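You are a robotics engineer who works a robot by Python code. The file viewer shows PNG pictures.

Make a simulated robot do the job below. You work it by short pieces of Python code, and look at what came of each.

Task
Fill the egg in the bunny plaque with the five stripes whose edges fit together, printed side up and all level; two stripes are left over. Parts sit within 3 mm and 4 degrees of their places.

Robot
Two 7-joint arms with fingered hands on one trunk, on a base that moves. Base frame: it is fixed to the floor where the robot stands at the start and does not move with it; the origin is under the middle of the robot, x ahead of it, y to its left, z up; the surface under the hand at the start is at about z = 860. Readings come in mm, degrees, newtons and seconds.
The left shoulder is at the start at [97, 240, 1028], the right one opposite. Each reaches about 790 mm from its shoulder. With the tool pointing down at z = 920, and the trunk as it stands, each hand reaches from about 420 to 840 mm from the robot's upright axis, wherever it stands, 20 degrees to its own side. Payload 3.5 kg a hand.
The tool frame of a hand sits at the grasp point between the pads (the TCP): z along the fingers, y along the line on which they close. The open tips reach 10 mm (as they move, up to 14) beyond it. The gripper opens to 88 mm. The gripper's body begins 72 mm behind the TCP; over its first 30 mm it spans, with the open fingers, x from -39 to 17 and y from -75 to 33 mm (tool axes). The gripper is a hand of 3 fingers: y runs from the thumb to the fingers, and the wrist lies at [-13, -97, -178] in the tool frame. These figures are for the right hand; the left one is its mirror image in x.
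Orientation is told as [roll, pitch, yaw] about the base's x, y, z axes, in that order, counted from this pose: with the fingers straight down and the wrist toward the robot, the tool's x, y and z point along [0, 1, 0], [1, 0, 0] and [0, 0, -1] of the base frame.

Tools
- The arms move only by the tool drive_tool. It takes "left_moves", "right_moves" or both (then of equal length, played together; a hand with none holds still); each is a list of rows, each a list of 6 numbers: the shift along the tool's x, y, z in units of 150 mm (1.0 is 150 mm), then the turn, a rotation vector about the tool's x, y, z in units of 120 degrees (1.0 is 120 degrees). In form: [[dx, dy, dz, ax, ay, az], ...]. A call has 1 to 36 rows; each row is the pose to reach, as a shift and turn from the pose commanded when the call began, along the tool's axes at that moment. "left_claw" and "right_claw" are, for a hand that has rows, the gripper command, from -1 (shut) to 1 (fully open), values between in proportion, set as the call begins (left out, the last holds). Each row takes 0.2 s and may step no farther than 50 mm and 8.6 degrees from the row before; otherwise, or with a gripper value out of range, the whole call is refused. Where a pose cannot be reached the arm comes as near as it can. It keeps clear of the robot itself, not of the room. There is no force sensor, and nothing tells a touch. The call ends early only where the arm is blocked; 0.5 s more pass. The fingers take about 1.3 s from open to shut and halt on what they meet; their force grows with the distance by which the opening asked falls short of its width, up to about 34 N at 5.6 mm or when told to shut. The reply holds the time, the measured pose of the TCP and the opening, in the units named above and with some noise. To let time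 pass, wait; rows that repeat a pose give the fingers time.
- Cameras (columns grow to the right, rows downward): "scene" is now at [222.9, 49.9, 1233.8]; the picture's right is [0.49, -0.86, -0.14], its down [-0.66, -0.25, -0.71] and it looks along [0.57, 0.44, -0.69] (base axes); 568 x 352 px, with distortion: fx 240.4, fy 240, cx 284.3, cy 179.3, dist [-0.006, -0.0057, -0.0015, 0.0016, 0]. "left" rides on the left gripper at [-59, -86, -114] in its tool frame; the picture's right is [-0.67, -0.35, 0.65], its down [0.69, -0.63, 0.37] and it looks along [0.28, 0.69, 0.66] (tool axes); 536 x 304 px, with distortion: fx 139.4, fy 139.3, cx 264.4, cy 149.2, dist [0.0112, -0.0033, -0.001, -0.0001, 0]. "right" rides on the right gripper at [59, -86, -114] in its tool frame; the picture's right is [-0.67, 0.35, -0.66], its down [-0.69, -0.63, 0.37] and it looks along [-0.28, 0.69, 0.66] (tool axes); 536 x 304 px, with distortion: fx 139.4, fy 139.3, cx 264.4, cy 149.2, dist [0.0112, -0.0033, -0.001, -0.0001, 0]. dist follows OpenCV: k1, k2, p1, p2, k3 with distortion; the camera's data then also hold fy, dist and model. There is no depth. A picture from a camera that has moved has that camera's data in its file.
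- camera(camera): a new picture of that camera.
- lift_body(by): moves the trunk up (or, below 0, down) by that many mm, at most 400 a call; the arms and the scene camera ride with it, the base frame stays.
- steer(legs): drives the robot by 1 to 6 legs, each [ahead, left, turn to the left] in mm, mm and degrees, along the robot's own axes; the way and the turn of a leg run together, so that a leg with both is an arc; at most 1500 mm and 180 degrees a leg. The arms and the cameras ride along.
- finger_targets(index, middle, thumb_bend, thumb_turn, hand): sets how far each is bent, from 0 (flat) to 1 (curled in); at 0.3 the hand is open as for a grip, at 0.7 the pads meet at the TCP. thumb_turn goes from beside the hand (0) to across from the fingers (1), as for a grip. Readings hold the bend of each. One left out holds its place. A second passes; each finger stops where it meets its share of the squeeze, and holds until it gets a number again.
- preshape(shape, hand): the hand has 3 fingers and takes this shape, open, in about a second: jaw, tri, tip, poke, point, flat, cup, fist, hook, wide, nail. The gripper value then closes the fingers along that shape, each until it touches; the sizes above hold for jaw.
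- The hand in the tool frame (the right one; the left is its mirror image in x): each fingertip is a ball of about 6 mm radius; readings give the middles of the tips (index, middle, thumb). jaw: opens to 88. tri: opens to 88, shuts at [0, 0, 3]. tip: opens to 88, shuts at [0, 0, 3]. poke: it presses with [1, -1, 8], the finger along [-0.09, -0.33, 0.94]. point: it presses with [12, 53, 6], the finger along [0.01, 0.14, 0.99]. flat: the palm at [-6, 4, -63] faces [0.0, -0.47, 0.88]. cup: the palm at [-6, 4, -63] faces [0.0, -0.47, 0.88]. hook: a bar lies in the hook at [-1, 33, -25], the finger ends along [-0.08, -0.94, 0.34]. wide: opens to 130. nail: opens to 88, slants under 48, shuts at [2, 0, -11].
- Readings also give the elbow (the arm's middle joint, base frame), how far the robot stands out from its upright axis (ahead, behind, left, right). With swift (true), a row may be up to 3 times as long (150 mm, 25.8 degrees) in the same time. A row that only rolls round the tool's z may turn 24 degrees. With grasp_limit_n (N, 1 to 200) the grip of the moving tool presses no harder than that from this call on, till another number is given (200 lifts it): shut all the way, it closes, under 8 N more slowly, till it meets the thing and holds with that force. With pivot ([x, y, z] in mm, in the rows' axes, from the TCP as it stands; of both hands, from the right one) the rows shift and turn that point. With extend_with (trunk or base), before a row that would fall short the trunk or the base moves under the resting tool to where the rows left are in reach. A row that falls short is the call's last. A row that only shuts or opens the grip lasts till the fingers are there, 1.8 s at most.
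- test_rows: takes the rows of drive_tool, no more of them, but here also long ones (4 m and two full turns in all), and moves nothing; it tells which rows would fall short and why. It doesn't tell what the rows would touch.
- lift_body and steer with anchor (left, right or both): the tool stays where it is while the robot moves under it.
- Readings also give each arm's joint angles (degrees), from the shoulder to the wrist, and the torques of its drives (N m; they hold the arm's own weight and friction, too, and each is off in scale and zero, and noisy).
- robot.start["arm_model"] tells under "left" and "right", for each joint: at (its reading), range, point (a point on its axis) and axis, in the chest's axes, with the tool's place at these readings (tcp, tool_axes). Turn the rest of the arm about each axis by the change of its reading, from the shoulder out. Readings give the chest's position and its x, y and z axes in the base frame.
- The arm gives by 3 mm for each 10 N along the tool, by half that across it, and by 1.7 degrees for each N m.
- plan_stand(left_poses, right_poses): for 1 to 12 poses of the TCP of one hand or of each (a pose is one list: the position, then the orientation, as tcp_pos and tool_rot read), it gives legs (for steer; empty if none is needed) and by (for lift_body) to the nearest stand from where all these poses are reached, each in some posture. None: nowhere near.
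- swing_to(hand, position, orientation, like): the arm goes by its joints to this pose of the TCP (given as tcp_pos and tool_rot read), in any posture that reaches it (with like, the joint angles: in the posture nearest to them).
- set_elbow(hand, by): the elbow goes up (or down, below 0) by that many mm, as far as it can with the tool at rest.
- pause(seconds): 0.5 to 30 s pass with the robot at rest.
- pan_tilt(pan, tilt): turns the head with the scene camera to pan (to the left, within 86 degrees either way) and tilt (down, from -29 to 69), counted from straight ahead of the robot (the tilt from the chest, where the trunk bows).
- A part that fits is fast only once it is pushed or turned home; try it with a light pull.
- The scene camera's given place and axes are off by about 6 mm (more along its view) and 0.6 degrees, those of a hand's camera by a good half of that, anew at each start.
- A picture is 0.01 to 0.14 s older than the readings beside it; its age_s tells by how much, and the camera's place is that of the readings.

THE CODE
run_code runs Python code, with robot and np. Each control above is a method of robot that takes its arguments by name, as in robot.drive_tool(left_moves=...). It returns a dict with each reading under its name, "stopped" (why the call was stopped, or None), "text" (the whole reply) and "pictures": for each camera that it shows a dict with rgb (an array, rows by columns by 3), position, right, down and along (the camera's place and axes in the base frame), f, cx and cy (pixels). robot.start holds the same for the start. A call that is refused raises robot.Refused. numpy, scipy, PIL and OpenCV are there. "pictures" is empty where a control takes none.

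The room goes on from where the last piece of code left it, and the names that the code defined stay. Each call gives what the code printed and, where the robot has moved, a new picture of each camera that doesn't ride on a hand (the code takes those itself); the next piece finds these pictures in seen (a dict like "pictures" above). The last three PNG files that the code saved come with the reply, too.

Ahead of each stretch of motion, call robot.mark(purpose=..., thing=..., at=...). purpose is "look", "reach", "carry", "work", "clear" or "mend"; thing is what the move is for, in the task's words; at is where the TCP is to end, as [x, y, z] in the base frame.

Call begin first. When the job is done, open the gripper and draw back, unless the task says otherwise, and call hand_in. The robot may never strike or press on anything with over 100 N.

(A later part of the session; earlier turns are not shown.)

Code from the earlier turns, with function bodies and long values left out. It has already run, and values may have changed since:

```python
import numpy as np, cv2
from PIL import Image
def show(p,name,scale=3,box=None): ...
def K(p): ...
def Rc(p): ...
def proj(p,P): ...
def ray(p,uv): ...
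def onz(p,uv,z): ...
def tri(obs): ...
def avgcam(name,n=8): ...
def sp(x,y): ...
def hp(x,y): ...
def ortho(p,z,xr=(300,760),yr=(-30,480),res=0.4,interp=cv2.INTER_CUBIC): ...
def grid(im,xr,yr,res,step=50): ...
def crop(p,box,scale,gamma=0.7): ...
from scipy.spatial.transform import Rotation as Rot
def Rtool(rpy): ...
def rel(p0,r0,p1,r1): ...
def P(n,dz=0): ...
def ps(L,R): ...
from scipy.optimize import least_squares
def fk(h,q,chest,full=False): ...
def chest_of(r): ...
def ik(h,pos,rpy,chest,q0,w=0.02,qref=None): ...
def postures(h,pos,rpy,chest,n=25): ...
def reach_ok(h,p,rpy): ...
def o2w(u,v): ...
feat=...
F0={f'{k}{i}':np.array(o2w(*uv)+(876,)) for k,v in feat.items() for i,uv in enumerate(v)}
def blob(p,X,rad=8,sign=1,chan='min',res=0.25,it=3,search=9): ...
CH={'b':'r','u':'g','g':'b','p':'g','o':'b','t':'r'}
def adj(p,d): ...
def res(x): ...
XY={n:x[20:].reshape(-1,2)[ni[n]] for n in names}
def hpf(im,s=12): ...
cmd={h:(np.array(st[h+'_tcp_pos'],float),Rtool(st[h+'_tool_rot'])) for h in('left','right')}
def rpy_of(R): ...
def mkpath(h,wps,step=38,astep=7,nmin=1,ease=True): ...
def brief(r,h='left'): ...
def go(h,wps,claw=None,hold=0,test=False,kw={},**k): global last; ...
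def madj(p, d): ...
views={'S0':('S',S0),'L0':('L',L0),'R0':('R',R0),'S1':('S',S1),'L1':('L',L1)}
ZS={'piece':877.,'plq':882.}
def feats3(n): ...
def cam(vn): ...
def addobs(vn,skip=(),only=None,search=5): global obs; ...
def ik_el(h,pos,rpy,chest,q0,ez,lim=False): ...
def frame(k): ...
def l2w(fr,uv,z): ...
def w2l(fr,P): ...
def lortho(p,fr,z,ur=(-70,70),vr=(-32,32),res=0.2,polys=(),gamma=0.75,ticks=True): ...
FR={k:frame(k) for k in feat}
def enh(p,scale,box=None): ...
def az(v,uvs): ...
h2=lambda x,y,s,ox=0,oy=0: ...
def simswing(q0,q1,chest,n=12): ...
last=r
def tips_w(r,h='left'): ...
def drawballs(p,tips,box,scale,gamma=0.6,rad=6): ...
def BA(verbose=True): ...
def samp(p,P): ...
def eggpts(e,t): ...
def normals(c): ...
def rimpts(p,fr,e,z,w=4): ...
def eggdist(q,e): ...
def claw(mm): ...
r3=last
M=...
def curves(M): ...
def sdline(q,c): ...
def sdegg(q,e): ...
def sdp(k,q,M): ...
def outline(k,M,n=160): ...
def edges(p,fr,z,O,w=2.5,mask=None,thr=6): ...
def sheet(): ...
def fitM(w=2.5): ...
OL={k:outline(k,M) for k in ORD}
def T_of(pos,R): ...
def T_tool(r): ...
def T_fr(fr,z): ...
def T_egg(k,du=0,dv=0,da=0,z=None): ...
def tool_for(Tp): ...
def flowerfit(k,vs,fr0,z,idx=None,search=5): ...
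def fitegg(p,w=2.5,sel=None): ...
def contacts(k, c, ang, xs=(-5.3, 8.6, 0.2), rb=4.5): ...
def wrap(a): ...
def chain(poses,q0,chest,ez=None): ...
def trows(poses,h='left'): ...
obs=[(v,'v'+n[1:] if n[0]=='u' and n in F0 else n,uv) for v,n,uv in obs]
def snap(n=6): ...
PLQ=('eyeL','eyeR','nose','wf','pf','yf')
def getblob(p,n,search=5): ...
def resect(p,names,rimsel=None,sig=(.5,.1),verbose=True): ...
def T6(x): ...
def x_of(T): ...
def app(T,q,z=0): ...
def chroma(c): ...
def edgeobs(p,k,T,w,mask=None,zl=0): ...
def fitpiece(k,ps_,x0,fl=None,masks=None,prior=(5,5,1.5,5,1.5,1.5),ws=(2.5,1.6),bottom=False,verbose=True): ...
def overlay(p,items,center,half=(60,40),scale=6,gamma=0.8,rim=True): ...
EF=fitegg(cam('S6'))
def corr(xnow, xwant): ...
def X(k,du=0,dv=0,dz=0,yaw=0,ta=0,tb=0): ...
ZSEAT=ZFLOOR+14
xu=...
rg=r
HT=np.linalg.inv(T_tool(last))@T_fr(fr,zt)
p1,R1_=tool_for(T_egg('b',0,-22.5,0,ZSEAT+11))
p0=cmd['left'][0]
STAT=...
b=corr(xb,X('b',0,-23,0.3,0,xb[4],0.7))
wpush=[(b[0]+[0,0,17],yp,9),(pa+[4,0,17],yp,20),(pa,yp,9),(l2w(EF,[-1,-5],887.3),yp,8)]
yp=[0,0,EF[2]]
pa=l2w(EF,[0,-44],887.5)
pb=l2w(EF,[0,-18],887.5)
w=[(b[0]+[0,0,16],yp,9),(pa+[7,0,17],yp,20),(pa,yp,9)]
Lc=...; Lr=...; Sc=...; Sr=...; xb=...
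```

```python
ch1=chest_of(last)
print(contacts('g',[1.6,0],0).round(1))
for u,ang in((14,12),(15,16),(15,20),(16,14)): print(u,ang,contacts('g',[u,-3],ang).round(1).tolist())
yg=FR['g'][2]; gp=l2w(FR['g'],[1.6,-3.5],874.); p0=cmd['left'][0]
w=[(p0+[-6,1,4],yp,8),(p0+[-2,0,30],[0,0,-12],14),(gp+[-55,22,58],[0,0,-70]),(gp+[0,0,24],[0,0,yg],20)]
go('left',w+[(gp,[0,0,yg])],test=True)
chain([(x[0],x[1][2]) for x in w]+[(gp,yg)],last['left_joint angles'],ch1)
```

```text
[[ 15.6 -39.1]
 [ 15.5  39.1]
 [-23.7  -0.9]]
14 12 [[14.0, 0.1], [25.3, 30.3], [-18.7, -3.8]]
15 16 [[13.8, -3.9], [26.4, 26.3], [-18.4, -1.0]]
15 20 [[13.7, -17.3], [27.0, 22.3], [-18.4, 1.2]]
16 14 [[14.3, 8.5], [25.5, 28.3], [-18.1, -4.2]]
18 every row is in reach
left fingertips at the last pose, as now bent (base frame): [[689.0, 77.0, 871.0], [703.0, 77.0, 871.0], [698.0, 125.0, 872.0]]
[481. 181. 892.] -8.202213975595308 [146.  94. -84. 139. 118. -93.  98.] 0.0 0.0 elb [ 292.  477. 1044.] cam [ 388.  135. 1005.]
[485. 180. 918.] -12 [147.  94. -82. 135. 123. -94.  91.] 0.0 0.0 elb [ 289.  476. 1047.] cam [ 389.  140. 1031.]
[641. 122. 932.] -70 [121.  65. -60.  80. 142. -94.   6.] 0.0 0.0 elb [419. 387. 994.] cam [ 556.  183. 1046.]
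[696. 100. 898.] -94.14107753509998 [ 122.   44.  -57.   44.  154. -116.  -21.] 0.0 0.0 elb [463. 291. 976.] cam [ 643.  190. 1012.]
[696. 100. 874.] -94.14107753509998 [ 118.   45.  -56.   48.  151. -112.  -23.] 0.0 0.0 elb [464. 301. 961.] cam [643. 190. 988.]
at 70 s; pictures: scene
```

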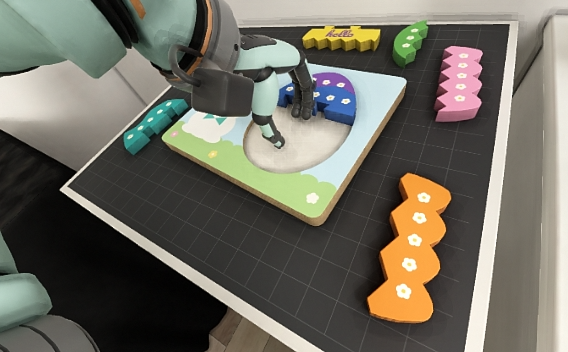

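```python
robot.mark(purpose='clear',thing='blue stripe',at=[float(v) for v in w[1][0]])
r=go('left',w[:2],ease=False)
robot.mark(purpose='reach',thing='green stripe',at=[float(v) for v in gp])
r=go('left',w[2:],claw=claw(50))
Lc,Sc=snap(6); show(Lc,'l.png',2.6)
Image.fromarray(np.hstack([lortho(p,FR['g'],ZS['piece'],polys=[OL['g'][0]]) for p in(Lc,Sc)])).save('a.png')
print(w2l(FR['g'],tips_w(r)).round(1))
STAT0=[n for n in XY if n in F0 and n[0] in 'pot']
Sr=resect(Sc,STAT0+['g1','g2'],None,(1,.12))
for n in PLQ: print(n,(getblob(Sr,n)-feats3(n)).round(2))
print(fitegg(Sr,sel=lambda q:q[:,1]<5),EF)
```

```text
t 71.6 stopped None | tcp [484.1, 179.7, 918.2] [-0.3, 0.1, -12.0] open 36.0 | cmd [485.1 179.9 917.5] [  0.   0. -12.]
  q [148.2, 94.1, -81.3, 135.1, 124.7, -94.8, 92.5] elbow [289.1, 477.6, 1046.1] tips [[-5.5, 22.9, 3.2], [8.6, 22.1, 4.0], [0.4, -25.1, 1.7]] chest [114.0, 1.1, 914.8]
t 75.5 stopped None | tcp [697.2, 100.0, 898.1] [-0.2, 0.0, -94.0] open 49.5 | cmd [695.8  99.9 898. ] [  0.    0.  -94.1]
  q [123.6, 45.7, -61.0, 46.0, 156.3, -113.1, -21.5] elbow [462.9, 299.7, 981.6] tips [[-4.8, 30.6, 3.4], [8.7, 30.2, 2.7], [-0.2, -32.0, 1.8]] chest [115.5, -0.8, 913.1]
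[[  4.9  26.9]
 [ -8.6  26.5]
 [  0.5 -35.7]]
resect 12 [-0.08 -0.02 -0.09 -0.02 -0.   -0.  ] med px 0.02
eyeL [ 0.12 -0.04  0.  ]
eyeR [ 0.08 -0.03  0.  ]
nose [ 0.07 -0.12  0.  ]
wf [-0.   -0.05  0.  ]
pf [10.21 12.72  0.  ]
yf [ 0.21 -0.12  0.  ]
[505.0372447  177.40771915  -8.13962891] [504.90854011 177.32648879  -8.20221398]
at 76 s; pictures: scene, l.png, a.png
```

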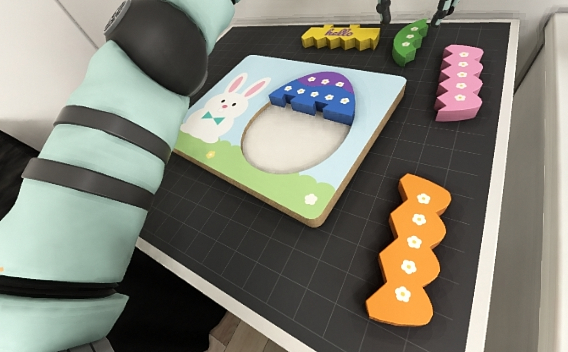

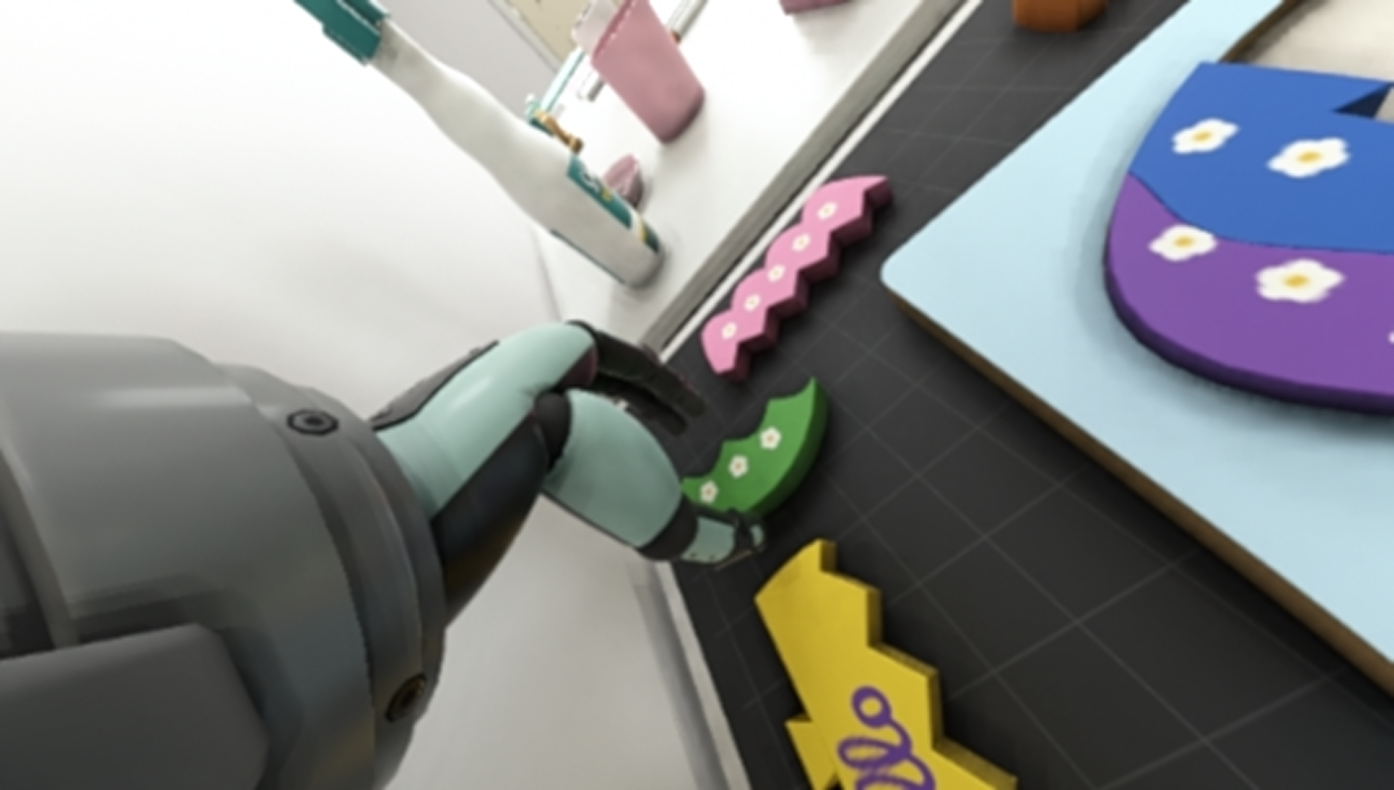

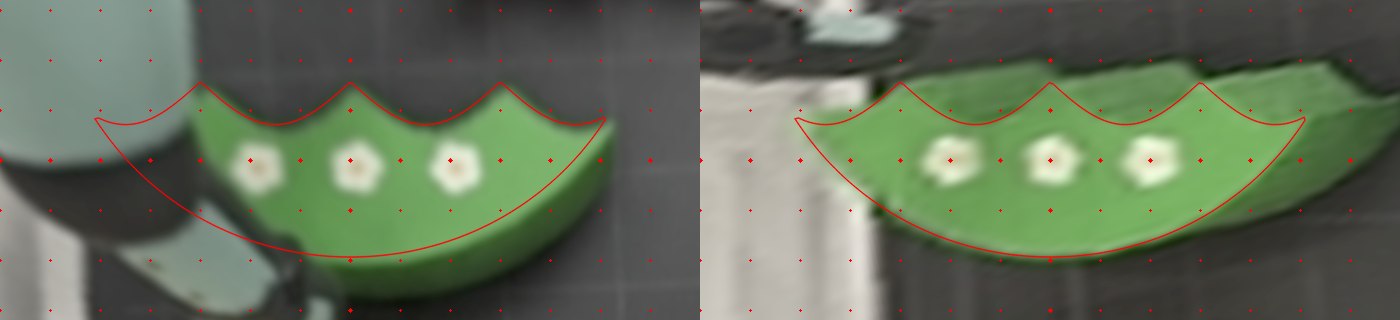

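```python
views['L7']=('L',avgcam('left',8)); views['S7']=('S',avgcam('scene',6))
addobs('L7',only=('g0','g1','g2','p0','p1','p2','p3','p4')); addobs('S7',only=STAT0+['g0','g1','g2','eyeL','eyeR','nose','wf','yf'])
obs=[o for o in obs if not(o[0]=='S7' and o[1] in F0 and o[1][0]=='t')]
BA()
EF=fitegg(cam('S6')); print(EF,fitegg(cam('S5')),fitegg(cam('S3'))); ZFLOOR=ZS['plq']-5; ZSEAT=ZFLOOR+14
EF=(EF+fitegg(cam('S5'))+fitegg(cam('S3')))/3
xb=fitpiece('b',[cam('S7')],X('b',0,1),prior=(5,5,.05,5,.05,.05)); xu=fitpiece('u',[cam('S7')],X('u',0,0.3),prior=(5,5,.05,5,.05,.05))
xb2=fitpiece('b',[cam('S7'),cam('L7')],X('b',0,1),fl=[range(5),(3,4)]); xu2=fitpiece('u',[cam('S7'),cam('L7')],X('u',0,0.3),fl=[range(3),(1,2)])
Image.fromarray(np.hstack([overlay(p,[('b',xb),('u',xu)],T6(xb)[:3,3],(70,75),5) for p in(cam('L7'),cam('S7'))])).save('a.png')
```

```text
{'S': array([-0.52, -1.93,  4.97,  0.26, -0.16, -0.19]), 'L': array([-2.48, -1.17,  2.3 , -0.14, -0.12,  0.2 ]), 'R': array([ 0.23, -0.93,  3.92,  0.09, -0.02,  0.38])} {'piece': np.float64(873.8942584473539), 'plq': np.float64(878.9980957068861)}
sd [0.54 0.42 0.62 0.07 0.06 0.07] 0.83
S0 32 rms 0.08 vd [-0.33  0.49 -0.09  0.   -0.02  0.02] []
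L0 32 rms 0.08 vd [ 0.22  0.21 -0.16  0.01 -0.03 -0.05] []
R0 29 rms 0.1 vd [ 0.01 -0.02  0.05  0.01 -0.    0.04] []
S1 32 rms 0.07 vd [ 1.32 -1.26  1.91  0.09  0.02 -0.06] []
L1 18 rms 0.09 vd [-0.45 -0.59  0.21 -0.01  0.    0.03] []
L2 15 rms 0.05 vd [ 0.24  0.04  0.16  0.02 -0.04 -0.  ] []
S2 32 rms 0.08 vd [-0.04  0.18 -0.09 -0.04  0.01  0.01] []
L3 7 rms 0.07 vd [-0.08 -0.13  0.1   0.01  0.04  0.04] []
S3 32 rms 0.07 vd [ 0.05 -0.01 -0.02 -0.   -0.   -0.  ] []
L5 11 rms 0.1 vd [ 0.04  0.05 -0.83 -0.01  0.01 -0.04] []
S5 32 rms 0.07 vd [-0.18  0.12 -0.2  -0.02 -0.    0.01] []
L6 11 rms 0.06 vd [ 0.13  0.34  0.43  0.02 -0.03  0.02] []
S6 27 rms 0.05 vd [-0.19  0.11 -0.22 -0.01 -0.01  0.01] []
L7 8 rms 0.04 vd [-0.98 -0.12 -0.2  -0.08  0.08  0.02] []
S7 18 rms 0.05 vd [-0.16 -0.16 -0.18  0.02 -0.01 -0.01] []
{'b': array([698.9, 428.9, 100.3]), 'u': array([674.8, 338. , 102.7]), 'g': array([696.9,  96.5, -94.1]), 'p': array([615.6,  26.1,  93.6]), 'o': array([403. ,  33.6,  91.1]), 't': array([458.3, 426.7,  80.8]), 'v': array([694.2, 334.2,  92.7])}
[504.79579767 177.51916673  -8.25597489] [504.83116875 177.54551356  -8.31627478] [504.80798698 177.53125866  -8.2927927 ]
b du 0.27 dv -0.52 z-seat 0.71 yaw 0.12 tilt 0.01 0.00 sd [0.28 0.36 0.32 0.11 0.05 0.05] flowers [0.15 0.2  0.26 0.25 0.41] edges [365]
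u du -0.37 dv -0.29 z-seat -0.01 yaw -0.02 tilt -0.02 -0.02 sd [0.12 0.1  0.05 0.21 0.06 0.05] flowers [0.09 0.08 0.03] edges [222]
b du -0.72 dv 0.45 z-seat -0.22 yaw -0.01 tilt -0.06 0.03 sd [0.05 0.05 0.04 0.1  0.14 0.08] flowers [0.11 0.12 0.09 0.04 0.02 0.41 0.41] edges [364, 159]
u du -0.57 dv -0.09 z-seat -0.20 yaw 0.56 tilt -0.09 0.27 sd [0.06 0.03 0.05 0.11 0.22 0.12] flowers [0.03 0.04 0.   0.69 0.34] edges [223, 153]
at 76 s; pictures: a.png
```

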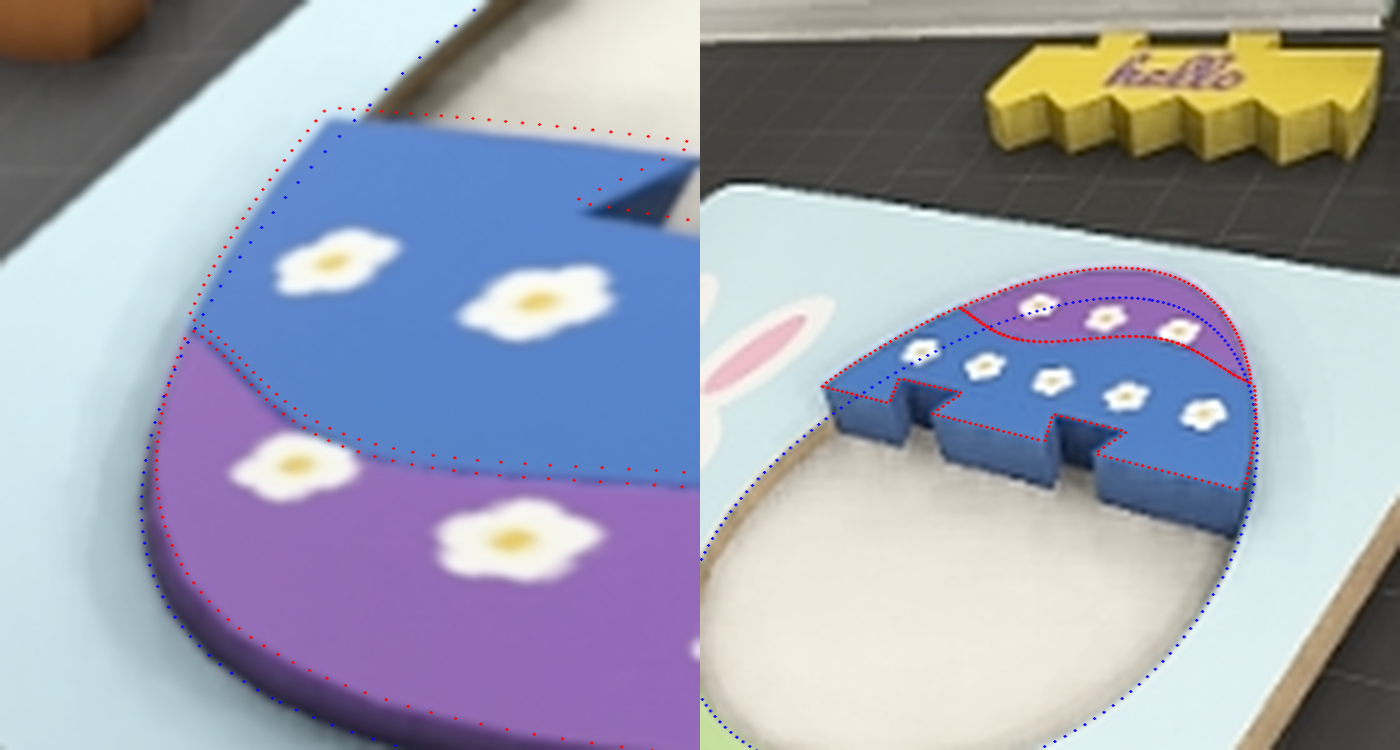

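```python
import inspect
_fp=fitpiece
def fitpiece(k,ps_,x0,fl=None,masks=None,prior=(5,5,1.5,5,1.5,1.5),ws=(2.5,1.6),bottom=False,verbose=True):
    x=np.array(x0,float); xp=x.copy()
    for w in ws:
        T=T6(x); FO=[];EO=[]
        for vi,p in enumerate(ps_):
            if k!='y':
                n=len(feat[k]); U=(np.arange(n)-(n-1)/2)*20
                for i in (range(n) if fl is None else fl[vi]):
                    Xw=app(T,[U[i],0]); b=blob(p,Xw,chan=CH[k],search=4,rad=7)
                    if b is not None and np.isfinite(b).all(): FO.append((p,[U[i],0],proj(p,b)))
            for zl in((0,-14) if bottom else (0,)):
                EO.append((p,zl)+edgeobs(p,k,T,w,None if masks is None else masks[vi],zl))
        def res(x):
            T=T6(x); r=[(proj(p,app(T,q))-uv)/.12 for p,q,uv in FO]
            for p,zl,c,uv,nn,wt in EO:
                if len(c): r.append((((uv-proj(p,app(T,c,zl)))*nn).sum(1)-(0.13 if p['f']>200 else 0.25)*(zl==0))*wt/0.45)
            r.append(np.repeat((x-xp)/prior/20,400)); return np.concatenate(r)
        s=least_squares(res,x,loss='cauchy',f_scale=1.2); x=s.x
    if verbose:
        sd=np.sqrt(np.diag(np.linalg.inv(s.jac.T@s.jac)))
        print(k,'du %.2f dv %.2f z-seat %.2f yaw %.2f tilt %.2f %.2f'%(x[0],x[1]-M['f'+k],x[2]-ZSEAT,*x[3:]),'sd',sd.round(2),'flowers',(np.abs(s.fun[:2*len(FO)]).reshape(-1,2).max(1)*.12).round(2),'edges',[len(e[2]) for e in EO])
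    return x
FLAT=(5,5,.05,5,.05,.05)
xb=fitpiece('b',[cam('S7')],X('b',0,.3),prior=FLAT)
yg=FR['g'][2]; gp=l2w(FR['g'],[3.6,-4],873.3)
r=go('left',[(gp,[0,0,yg])],step=12); print(w2l(FR['g'],tips_w(r)).round(1))
```

```text
b du -0.29 dv 0.24 z-seat 0.02 yaw 0.12 tilt 0.02 0.02 sd [0.1  0.08 0.05 0.12 0.05 0.05] flowers [0.18 0.26 0.27 0.21 0.3 ] edges [368]
t 76.6 stopped None | tcp [693.9, 100.9, 873.2] [-0.2, 0.0, -93.9] open 49.5 | cmd [693.6 100.8 873.3] [  0.    0.  -94.1]
  q [117.9, 46.5, -56.2, 51.4, 150.9, -110.8, -21.1] elbow [462.9, 312.5, 960.9] tips [[-4.8, 30.6, 3.4], [8.7, 30.2, 2.7], [-0.2, -32.0, 1.8]] chest [114.5, -0.3, 916.0]
[[  8.   26.4]
 [ -5.5  26. ]
 [  3.7 -36.2]]
at 77 s; pictures: scene
```

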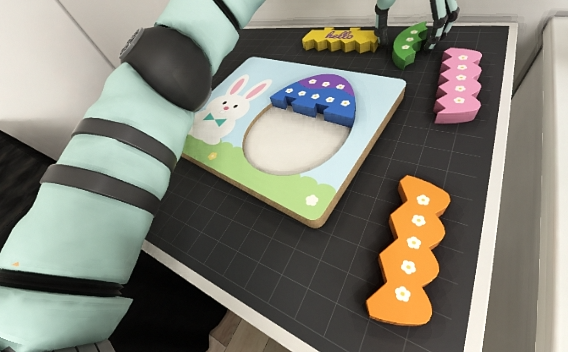

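```python
print(last['left_joint torques'],last['chest axes'],last['trunk travel left (down, up)'])
print(rg['left_joint torques'],r3['left_joint torques'])
P,R,pts=fk('left',last['left_joint angles'],chest_of(last),True); print(np.round(pts))
p=avgcam('scene',3); show(p,'a.png',4,(0,0,300,330))
pr=robot.camera(camera='right')['pictures']['right']; show(pr,'r.png',2)
```

```text
[15.75, 4.68, 4.47, 0.11, 0.47, 0.27, -0.1] [[0.8845, 0.0003, -0.4666], [0.0, 1.0, 0.0006], [0.4666, -0.0006, 0.8845]] [-25.0, 430.0]
[13.55, 1.28, 4.03, -3.3, -0.24, -0.21, -0.08] [13.96, 2.11, 4.85, -2.56, -0.31, -0.11, -0.08]
[[ 147.  172.  900.]
 [ 176.  230.  916.]
 [ 260.  262.  927.]
 [ 464.  309.  961.]
 [ 554.  289.  989.]
 [ 711.  195. 1055.]
 [ 709.  162. 1011.]]
at 77 s; pictures: a.png, r.png
```

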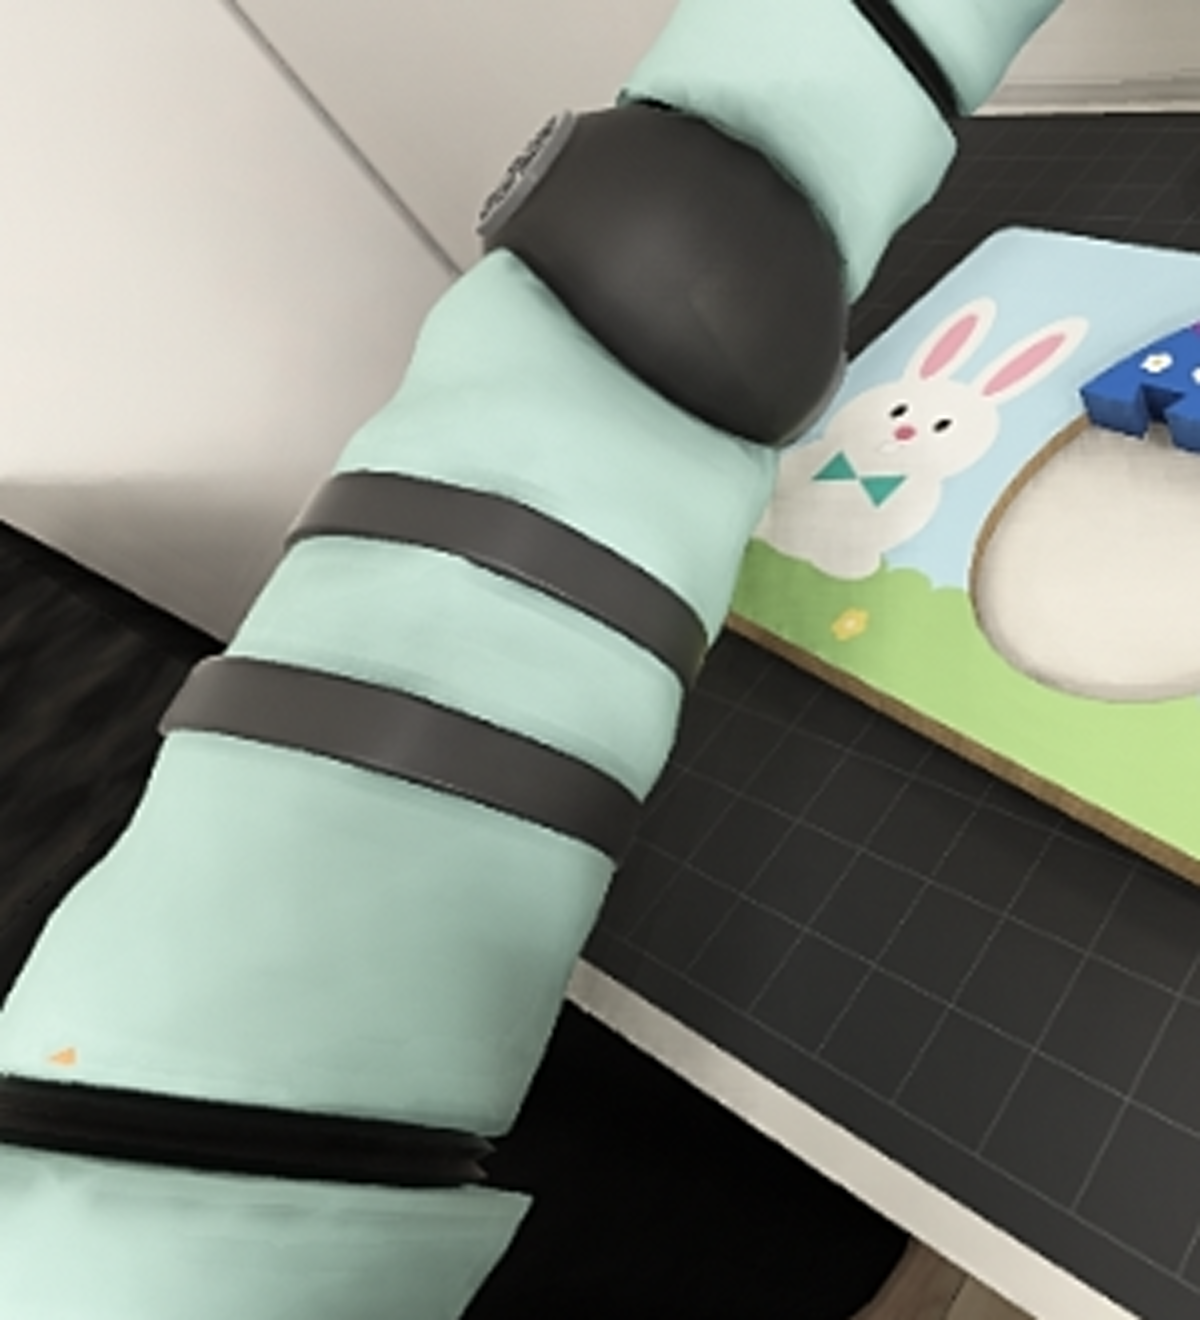

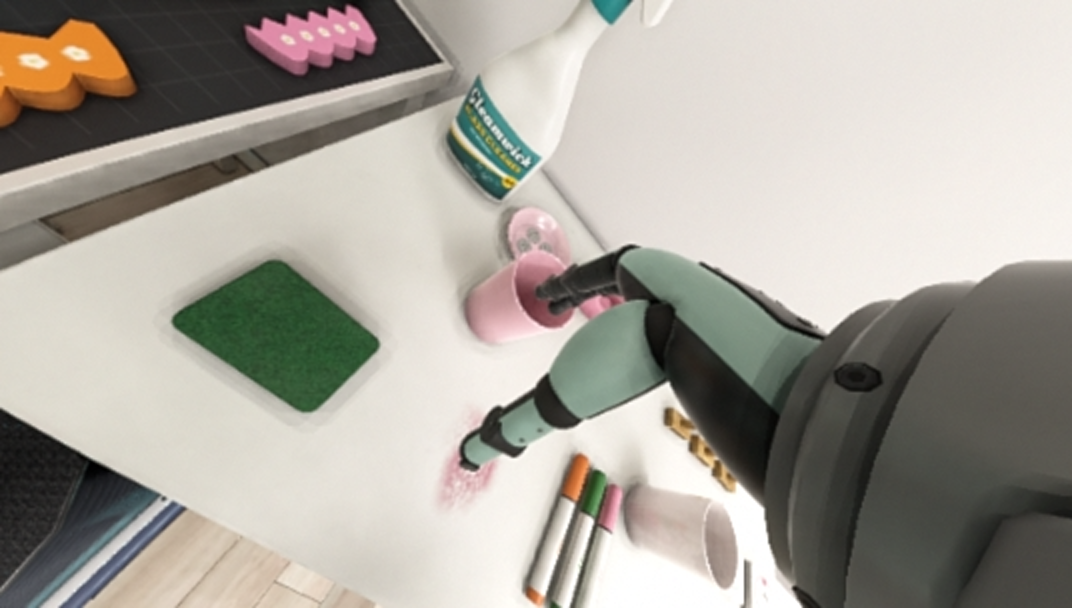

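```python
r=go('left',[(gp,[0,0,yg])],claw=-1,kw=dict(grasp_limit_n=6)); rg=r
robot.mark(purpose='carry',thing='green stripe to the bottom of the egg',at=[440,187,890])
r=go('left',[(gp+[0,0,29],[0,0,yg])],step=9,ease=False)
Lb,Sb=snap(4); zt=ZS['piece']+(last['left_tcp_pos'][2]-rg['left_tcp_pos'][2])
Image.fromarray(np.hstack([lortho(p,FR['g'],zt,polys=[OL['g'][0]]) for p in(Lb,Sb)])).save('a.png')
fr,e=flowerfit('g',[Lb],FR['g'],zt,idx=(1,2)); print(fr,e)
HT=np.linalg.inv(T_tool(last))@T_fr(fr,zt)
p1,R1_=tool_for(T_egg('g',0,3,0,ZSEAT+11)); print(p1,rpy_of(R1_))
p0=cmd['left'][0]
w=[(p0+[-28,8,18],[0,0,-86],20),(p1+[30,-8,26],[0,0,-20]),(p1,R1_,18)]
go('left',w,test=True)
```

```text
t 78.6 stopped None | tcp [694.0, 100.7, 873.0] [-0.2, 0.0, -93.9] open 25.7 | cmd [693.6 100.8 873.3] [  0.    0.  -94.1]
  q [117.9, 46.5, -56.2, 51.3, 150.9, -110.8, -21.1] elbow [459.9, 310.6, 961.4] tips [[-6.3, 18.0, 3.4], [10.2, 17.5, 2.2], [-0.4, -20.7, 2.5]] chest [114.6, -0.3, 916.0]
t 79.9 stopped None | tcp [694.8, 100.4, 901.7] [-0.2, 0.0, -94.0] open 25.5 | cmd [693.6 100.8 902.3] [  0.    0.  -94.1]
  q [120.3, 44.2, -51.2, 46.9, 151.1, -118.1, -16.6] elbow [464.3, 295.5, 972.6] tips [[-6.3, 18.0, 3.4], [10.2, 17.5, 2.2], [-0.4, -20.7, 2.5]] chest [114.9, -0.4, 915.5]
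[697.30580388  96.1758632  -93.92358815] [[-0.062256    0.00418126]
 [ 0.062256   -0.00418126]]
[441.48478883 183.93880736 898.10383726] [-2.00000000e-01 -1.27222187e-14 -8.36475930e+00]
16 every row is in reach
left fingertips at the last pose, as now bent (base frame): [[458.0, 175.0, 894.0], [461.0, 191.0, 895.0], [421.0, 187.0, 896.0]]
at 80 s; pictures: scene, a.png
```

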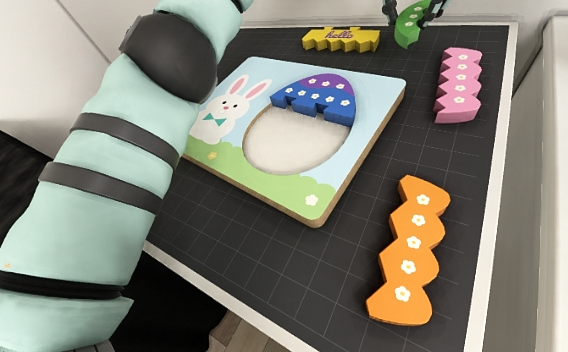

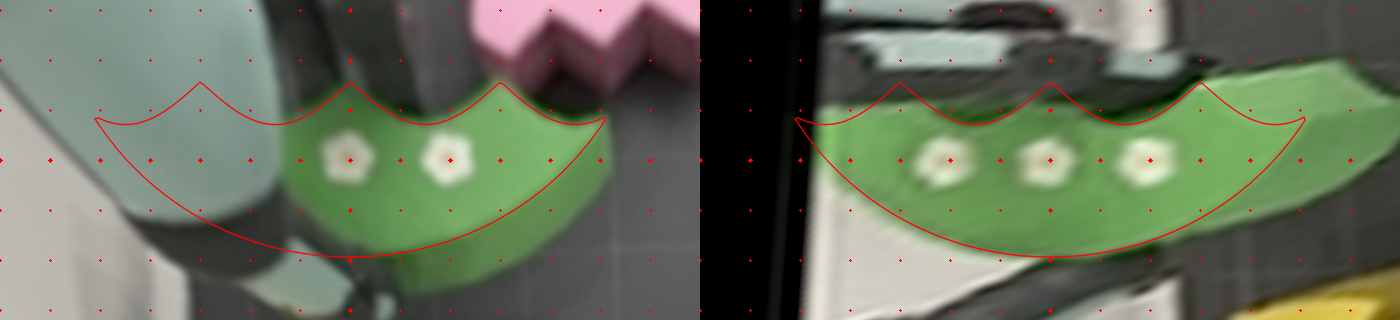

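```python
ch1=chest_of(last)
rows,_=mkpath('left',w)
def rowposes(rows):
    p0,R0_=cmd['left']; return [(p0+R0_@np.array(r[:3])*150,rpy_of(R0_@Rot.from_rotvec(np.array(r[3:])*120,degrees=True).as_matrix())[2].round(1)) for r in rows]
chain(rowposes(rows)[::2],last['left_joint angles'],ch1)
```

```text
[688. 102. 907.] -92.5 [ 119.   46.  -51.   50.  150. -116.  -15.] 0.0 0.0 elb [464. 305. 970.] cam [ 633.  191. 1021.]
[661. 110. 921.] -84.4 [ 117.   54.  -51.   67.  147. -108.   -4.] 0.0 0.0 elb [449. 348. 970.] cam [ 594.  190. 1035.]
[623. 123. 922.] -71.1 [114.  65. -50.  87. 139. -97.  11.] 0.0 0.0 elb [421. 399. 970.] cam [ 540.  185. 1036.]
[581. 138. 923.] -57.8 [114.  75. -51. 103. 133. -91.  29.] 0.0 0.0 elb [386. 438. 981.] cam [ 486.  179. 1037.]
[539. 153. 924.] -44.5 [116.  84. -51. 117. 129. -89.  48.] 0.0 0.0 elb [350. 465. 996.] cam [ 436.  172. 1038.]
[499. 167. 924.] -31.1 [120.  91. -53. 128. 127. -92.  68.] 0.0 0.0 elb [ 319.  480. 1010.] cam [ 395.  161. 1038.]
[467. 177. 923.] -18.4 [ 126.   94.  -54.  136.  129. -100.   89.] 0.0 0.0 elb [ 301.  485. 1022.] cam [ 367.  148. 1037.]
[446. 183. 903.] -10.2 [  93.   69.  -10.  141.  161. -161.  144.] 0.7 0.3 elb [391. 444. 915.] cam [ 352.  140. 1018.]
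at 80 s; pictures: none, as the robot has not moved
```

```python
pm=np.array([492,170,922.])
w=[(p0+[-28,8,18],[0,0,-86],20),(pm,[0,0,-22])]
r=go('left',w)
r=robot.lift_body(by=50,anchor='left'); last=r; brief(r); print(r['text'][-400:])
print(r['right_tcp_pos'],r['right_tool_rot'])
ch1=chest_of(last)
chain([(pm,-22),(p1+[20,-4,15],-12),(p1,-8),(p1-[5,0,10],-8)],last['left_joint angles'],ch1)
```

```text
t 83.4 stopped None | tcp [492.7, 170.8, 922.0] [0.3, 0.1, -22.2] open 26.7 | cmd [492. 170. 922.] [  0.   0. -22.]
  q [126.0, 91.3, -57.2, 131.4, 126.6, -96.8, 81.7] elbow [314.7, 479.0, 1020.3] tips [[-5.1, 17.6, 2.9], [8.6, 17.6, 2.0], [-1.1, -21.2, 2.2]] chest [113.8, -0.1, 915.6]
t 84.9 stopped None | tcp [492.4, 170.8, 920.7] [0.2, 0.1, -22.2] open 26.0 | cmd [492. 170. 922.] [  0.   0. -22.]
  q [112.2, 89.4, -63.7, 133.7, 110.0, -84.1, 78.4] elbow [289.7, 481.3, 1071.3] tips [[-5.1, 17.6, 2.9], [8.6, 17.6, 2.0], [0.4, -21.5, 2.8]] chest [85.1, 0.4, 977.6]
 -118.4, 131.1, -172.6]
right_joint torques: [6.31, -0.28, 4.61, -3.34, -0.13, -0.16, 0.07]
right_elbow: [232.1, -493.7, 1102.5]
trunk travel left (down, up): [-75.0, 380.0]
robot x, y, heading: [1.6, -5.1, 0.1]
stands out: [544.0, 244.0, 545.0, 560.0]
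chest position: [85.1, 0.4, 977.6]
chest axes: [[0.9278, 0.0, -0.3732], [0.0, 1.0, 0.0002], [0.3732, -0.0001, 0.9278]]
head pan, tilt: [30.5, 29.9]
[427.9, -272.8, 1067.3] [0.0, 8.6, 0.2]
[492. 170. 922.] -22 [112.  89. -64. 133. 109. -84.  78.] 0.0 0.0 elb [ 294.  481. 1069.] cam [ 390.  148. 1036.]
[461. 180. 913.] -12 [102.  89. -51. 141. 111. -97.  98.] 0.0 0.0 elb [ 292.  487. 1053.] cam [ 365.  140. 1027.]
[441. 184. 898.] -8 [  73.   60.  -12.  141.  144. -161.  138.] 7.8 3.0 elb [359. 437. 908.] cam [ 361.  137. 1020.]
[436. 184. 888.] -8 [  72.   59.  -12.  141.  144. -161.  137.] 11.3 4.4 elb [357. 437. 901.] cam [ 362.  137. 1013.]
at 85 s; pictures: scene
```

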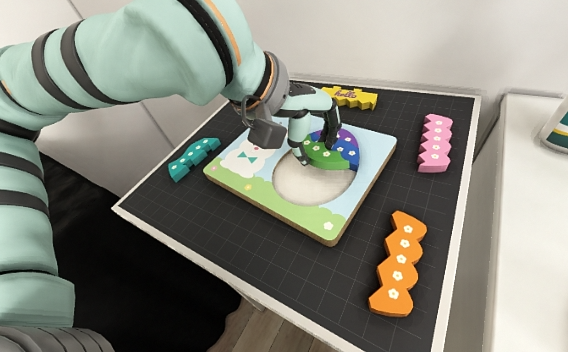

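```python
def mkchest(x,z,b):
    b=np.radians(b); return np.array([x,0,z]),np.array([[np.cos(b),0,-np.sin(b)],[0,1,0],[np.sin(b),0,np.cos(b)]]).T
CHS={-125:mkchest(129,884,30.8),-100:mkchest(114,915.6,27.8),-50:mkchest(85,977.6,21.9),0:mkchest(58,1039,16.5),25:mkchest(45,1069,14),50:mkchest(33,1098,11.5)}
for by,c in CHS.items():
    q,e=ik_el('left',np.array([438,184,888.]),[0,0,-8.3],c,np.array([110,90,-60,140,115,-95,100.]),1050); print(by,'green',q.round(),round(e,2))
for by,c in CHS.items():
    for nm,p,y,ez in(('pinkG',[616,26,866],3.6,1050),('pinkP',[470,183,880],-98.3,1010),('yelG',[708,203,866],-93.4,985),('yelP',[503,178,880],-98.3,1010)):
        q,e=ik_el('left',np.array(p,float),[0,0,y],c,np.array([115,70,-60,100,150,-95,0. if y<0 else 100]),ez); print(by,nm,q.round(),round(e,1),end=' | ')
    print()
```

```text
-125 green [ 201.   96. -129.  144.  128.  -89.   97.] 0.0
-100 green [158.  98. -92. 147. 122. -93. 103.] 0.0
-50 green [100.  91. -52. 148. 108. -98. 107.] 0.0
0 green [ 75.  81. -47. 145.  91. -99. 106.] 0.0
25 green [ 66.  76. -48. 142.  84. -99. 104.] 0.0
50 green [ 58.  72. -48. 139.  76. -97. 101.] 0.0
-125 pinkG [150.  53. -92. 102. 114. -98. 115.] 0.0 | -125 pinkP [ 157.   96. -102.  117.  170.  -85.  -25.] 0.0 | -125 yelG [ 135.   59.  -92.   45.  179. -111.  -38.] 0.0 | -125 yelP [149.  91. -96. 110. 170. -87. -26.] 0.0 | 
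-100 pinkG [139.  51. -86. 102. 108. -99. 116.] 0.0 | -100 pinkP [124.  94. -74. 118. 164. -85. -23.] 0.0 | -100 yelG [ 123.   55.  -78.   41.  170. -113.  -37.] 0.0 | -100 yelP [125.  89. -76. 110. 164. -86. -25.] 0.0 | 
-50 pinkG [ 118.   46.  -79.   99.   96. -100.  115.] 0.0 | -50 pinkP [ 88.  84. -49. 115. 152. -86. -22.] 0.0 | -50 yelG [ 105.   28.   18.   22.   93. -142.  -32.] 0.4 | -50 yelP [ 93.  80. -54. 107. 152. -88. -24.] 0.0 | 
0 pinkG [101.  40. -74.  93.  84. -98. 111.] 0.0 | 0 pinkP [ 69.  73. -41. 110. 141. -89. -23.] 0.0 | 0 yelG [  93.   24.   20.   24.   82. -127.  -46.] 18.5 | 0 yelP [ 74.  69. -45. 101. 142. -91. -25.] 0.0 | 
25 pinkG [ 93.  36. -71.  89.  78. -96. 108.] 0.0 | 25 pinkP [ 62.  67. -38. 106. 137. -91. -24.] 0.0 | 25 yelG [  88.   22.   20.   24.   77. -119.  -53.] 28.7 | 25 yelP [ 67.  63. -41.  98. 137. -94. -26.] 0.0 | 
50 pinkG [ 86.  32. -68.  84.  72. -94. 103.] 0.0 | 50 pinkP [ 56.  61. -36. 102. 132. -94. -25.] 0.0 | 50 yelG [  83.   21.   20.   24.   72. -112.  -59.] 39.3 | 50 yelP [ 60.  56. -38.  93. 133. -97. -27.] 0.0 |
at 85 s; pictures: none, as the robot has not moved
```

```python
r=robot.lift_body(by=80,anchor='left'); last=r; brief(r)
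print(r['right_tcp_pos'],r['right_tool_rot'])
ch1=chest_of(last)
w=[(p1+[16,-4,15],[0,0,-12]),(p1,R1_,14)]
chain([(pm,-22),(p1+[20,-4,15],-12),(p1,-8),(p1-[3,0,10],-8)],last['left_joint angles'],ch1)
if go('left',w+[(p1-[3,0,10],R1_)],test=True):
    r=go('left',w)
    Lc,Sc=snap(8); show(Lc,'l.png',2.6)
```

```text
t 86.9 stopped None | tcp [492.6, 170.8, 921.2] [0.3, 0.2, -22.3] open 25.9 | cmd [492. 170. 922.] [  0.   0. -22.]
  q [92.3, 81.0, -71.7, 130.0, 86.7, -71.7, 77.1] elbow [279.2, 478.1, 1131.7] tips [[-5.1, 17.6, 2.9], [8.6, 17.6, 2.0], [0.4, -21.5, 2.8]] chest [46.3, -1.0, 1072.4]
[428.4, -271.1, 1145.4] [0.4, 8.4, 0.0]
[492. 170. 922.] -22 [ 92.  81. -72. 130.  86. -71.  77.] 0.0 0.0 elb [ 280.  474. 1128.] cam [ 390.  148. 1036.]
[461. 180. 913.] -12 [ 92.  83. -73. 138.  83. -80.  96.] 0.0 0.0 elb [ 272.  480. 1131.] cam [ 365.  140. 1027.]
[441. 184. 898.] -8 [  50.   60.  -24.  141.   92. -123.  103.] 0.1 0.0 elb [269. 461. 959.] cam [ 348.  137. 1012.]
[438. 184. 888.] -8 [  40.   36.  -10.  141.  100. -155.  106.] 0.2 0.1 elb [255. 384. 856.] cam [ 345.  137. 1002.]
4 every row is in reach
left fingertips at the last pose, as now bent (base frame): [[455.0, 178.0, 885.0], [458.0, 191.0, 885.0], [418.0, 188.0, 885.0]]
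t 88.1 stopped None | tcp [441.2, 184.9, 898.7] [-0.4, -0.1, -8.5] open 25.9 | cmd [441.5 183.9 898.1] [-0.2 -0.  -8.4]
  q [90.5, 83.8, -74.5, 143.1, 79.8, -83.4, 105.5] elbow [262.6, 486.4, 1129.5] tips [[-5.1, 17.6, 2.9], [8.6, 17.6, 2.0], [0.4, -21.5, 2.8]] chest [45.0, 0.4, 1071.5]
at 88 s; pictures: scene, l.png
```

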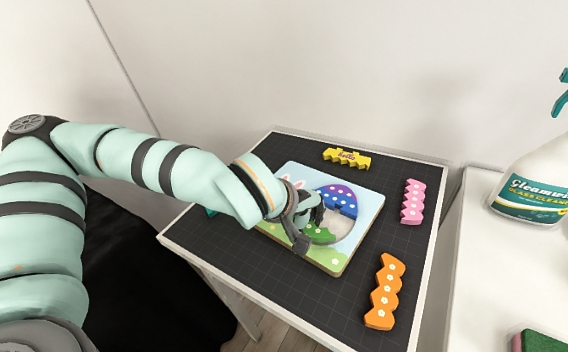

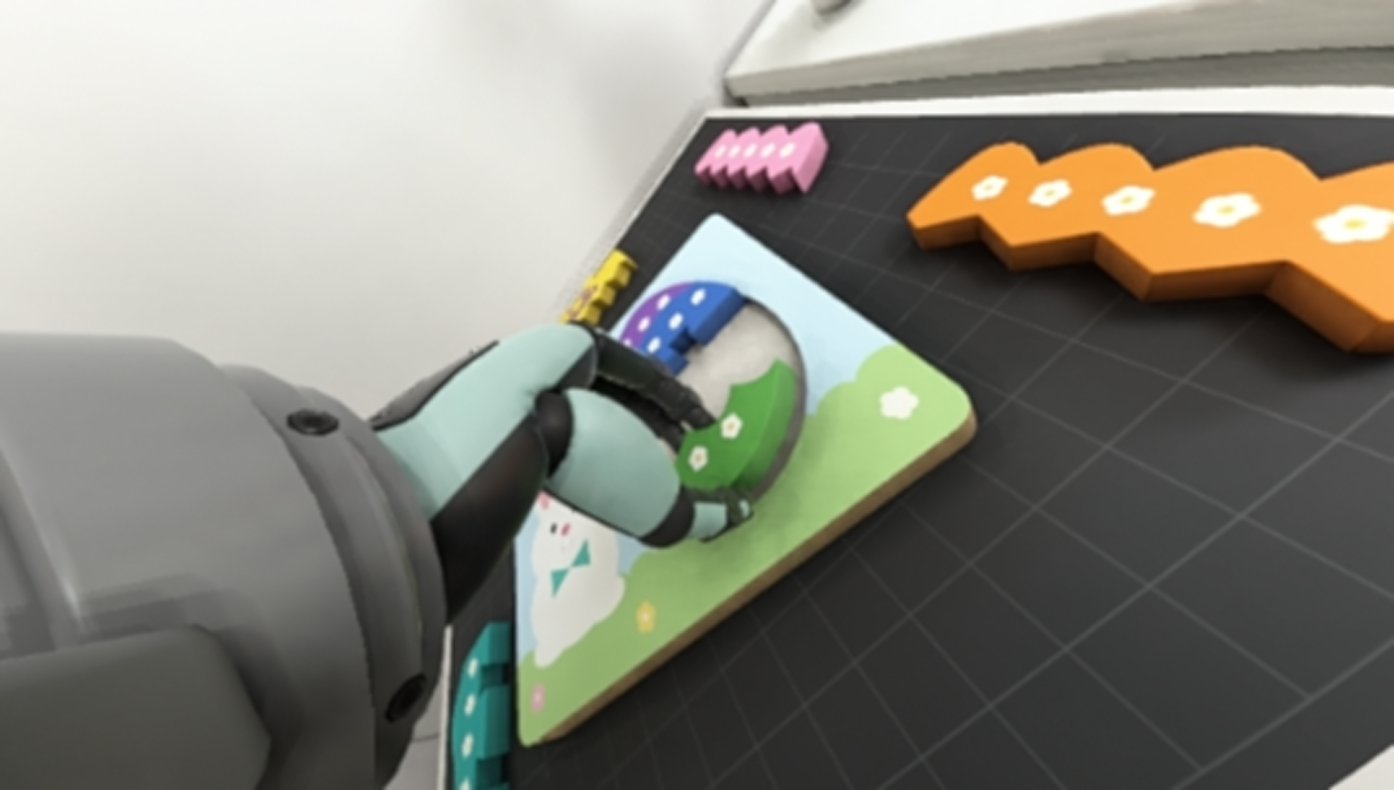

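```python
STAT=[n for n in XY if n in F0 and n[0] in 'pot']+list(PLQ)
Sr=resect(Sc,[n for n in STAT if n[0] in 'pow' and n!='pf'],None,(1,.12)); Lr=resect(Lc,['p0','p1','p2','p3','p4','o0','o1','o2','o3','wf','yf','pf','t2','t3'],lambda q:(q[:,0]>25)&(q[:,1]<10))
x0=x_of(T_tool(last)@HT); print('expected',x0.round(2),x0[1]-M['fg'])
xg=fitpiece('g',[Lr,Sr],x0,fl=[(1,2),(1,2)],masks=[lambda c:c[:,0]>3]*2,prior=(5,5,.7,5,1,1))
Image.fromarray(np.hstack([overlay(p,[('g',xg),('b',xb)],T6(xg)[:3,3],(55,50),6) for p in(Lr,Sr)])).save('a.png')
```

```text
resect 11 [-0.25  0.17 -0.36  0.02  0.   -0.01] med px 0.03
resect 10 [ 0.68  1.08  0.1  -0.02 -0.06 -0.05] med px 0.04
expected [-9.0000e-01 -5.9960e+01  8.9959e+02 -1.4000e-01  1.0000e-01 -2.0000e-01] 2.5846584646263437
g du -1.40 dv 1.46 z-seat 11.75 yaw 0.35 tilt 0.43 -0.87 sd [0.2  0.34 0.44 0.61 0.52 0.72] flowers [0.23 0.21 0.33 0.28] edges [128, 110]
at 88 s; pictures: a.png
```

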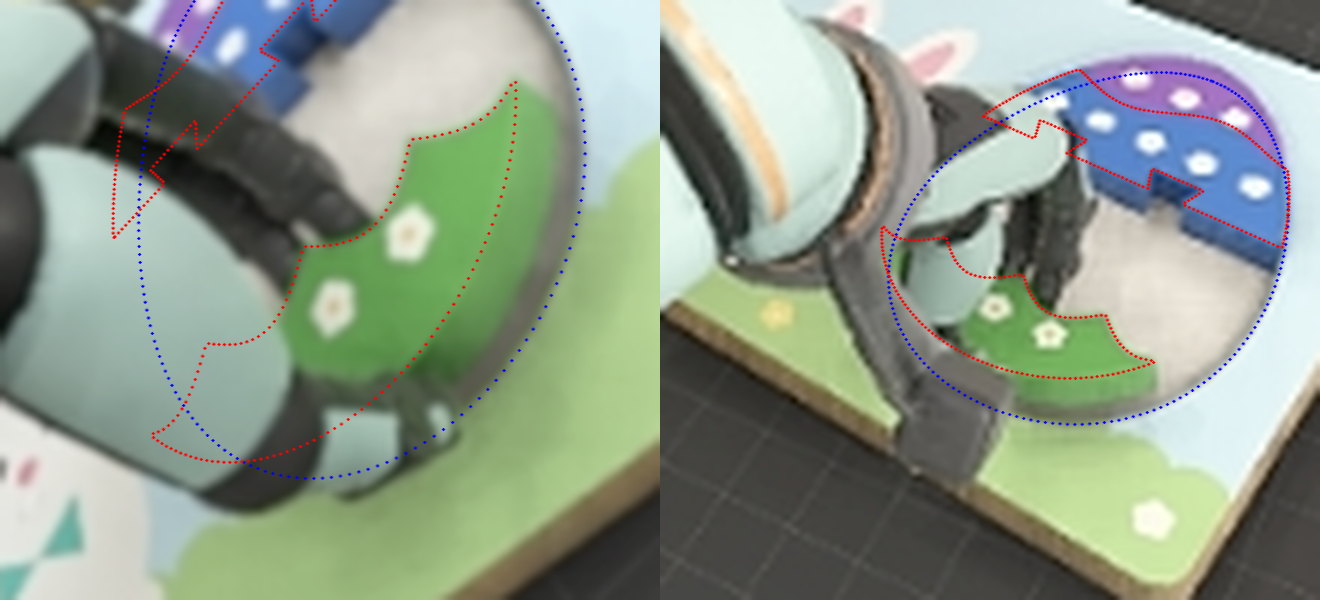

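```python
a=corr(xg,X('g',0.2,2.3,5.5,0,xg[4],xg[5])); b=corr(xg,X('g',0.2,1.0,2.3,0,xg[4],xg[5]))
robot.mark(purpose='carry',thing='green stripe into the bottom of the egg',at=[float(v) for v in b[0]])
r=go('left',[a+(3,),b+(2,)],ease=False)
Lc,Sc=snap(4)
Sr=resect(Sc,[n for n in STAT if n[0] in 'pow' and n!='pf'],None,(1,.12)); Lr=resect(Lc,['p0','p1','p2','p3','p4','o0','o1','o2','o3','wf','yf','pf','t2','t3'],lambda q:(q[:,0]>25)&(q[:,1]<10))
xg=fitpiece('g',[Lr,Sr],X('g',0,1,2.5),fl=[(1,2),(1,2)],masks=[lambda c:c[:,0]>3]*2,prior=(5,5,1,5,2,2))
Image.fromarray(np.hstack([overlay(p,[('g',xg),('b',xb)],T6(xg)[:3,3],(55,50),6) for p in(Lr,Sr)])).save('a.png')
```

```text
t 89.1 stopped None | tcp [442.2, 183.9, 890.1] [-0.4, 0.0, -8.9] open 25.9 | cmd [440.8 182.4 888.7] [-0.2 -0.  -8.7]
  q [89.1, 83.0, -75.0, 143.0, 77.7, -83.1, 105.6] elbow [268.6, 483.8, 1121.6] tips [[-5.1, 17.6, 2.9], [8.6, 17.6, 2.0], [0.4, -21.5, 2.8]] chest [45.0, 0.2, 1071.5]
resect 11 [-0.28  0.26 -0.24  0.01  0.   -0.01] med px 0.03
resect 13 [ 0.57 -0.94 -0.26 -0.1   0.04  0.02] med px 0.05
g du 0.44 dv 2.48 z-seat 2.63 yaw -0.80 tilt 0.71 -1.43 sd [0.2  0.36 0.47 0.64 0.58 0.79] flowers [0.06 0.21 0.7  0.07] edges [129, 125]
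at 89 s; pictures: scene, a.png
```

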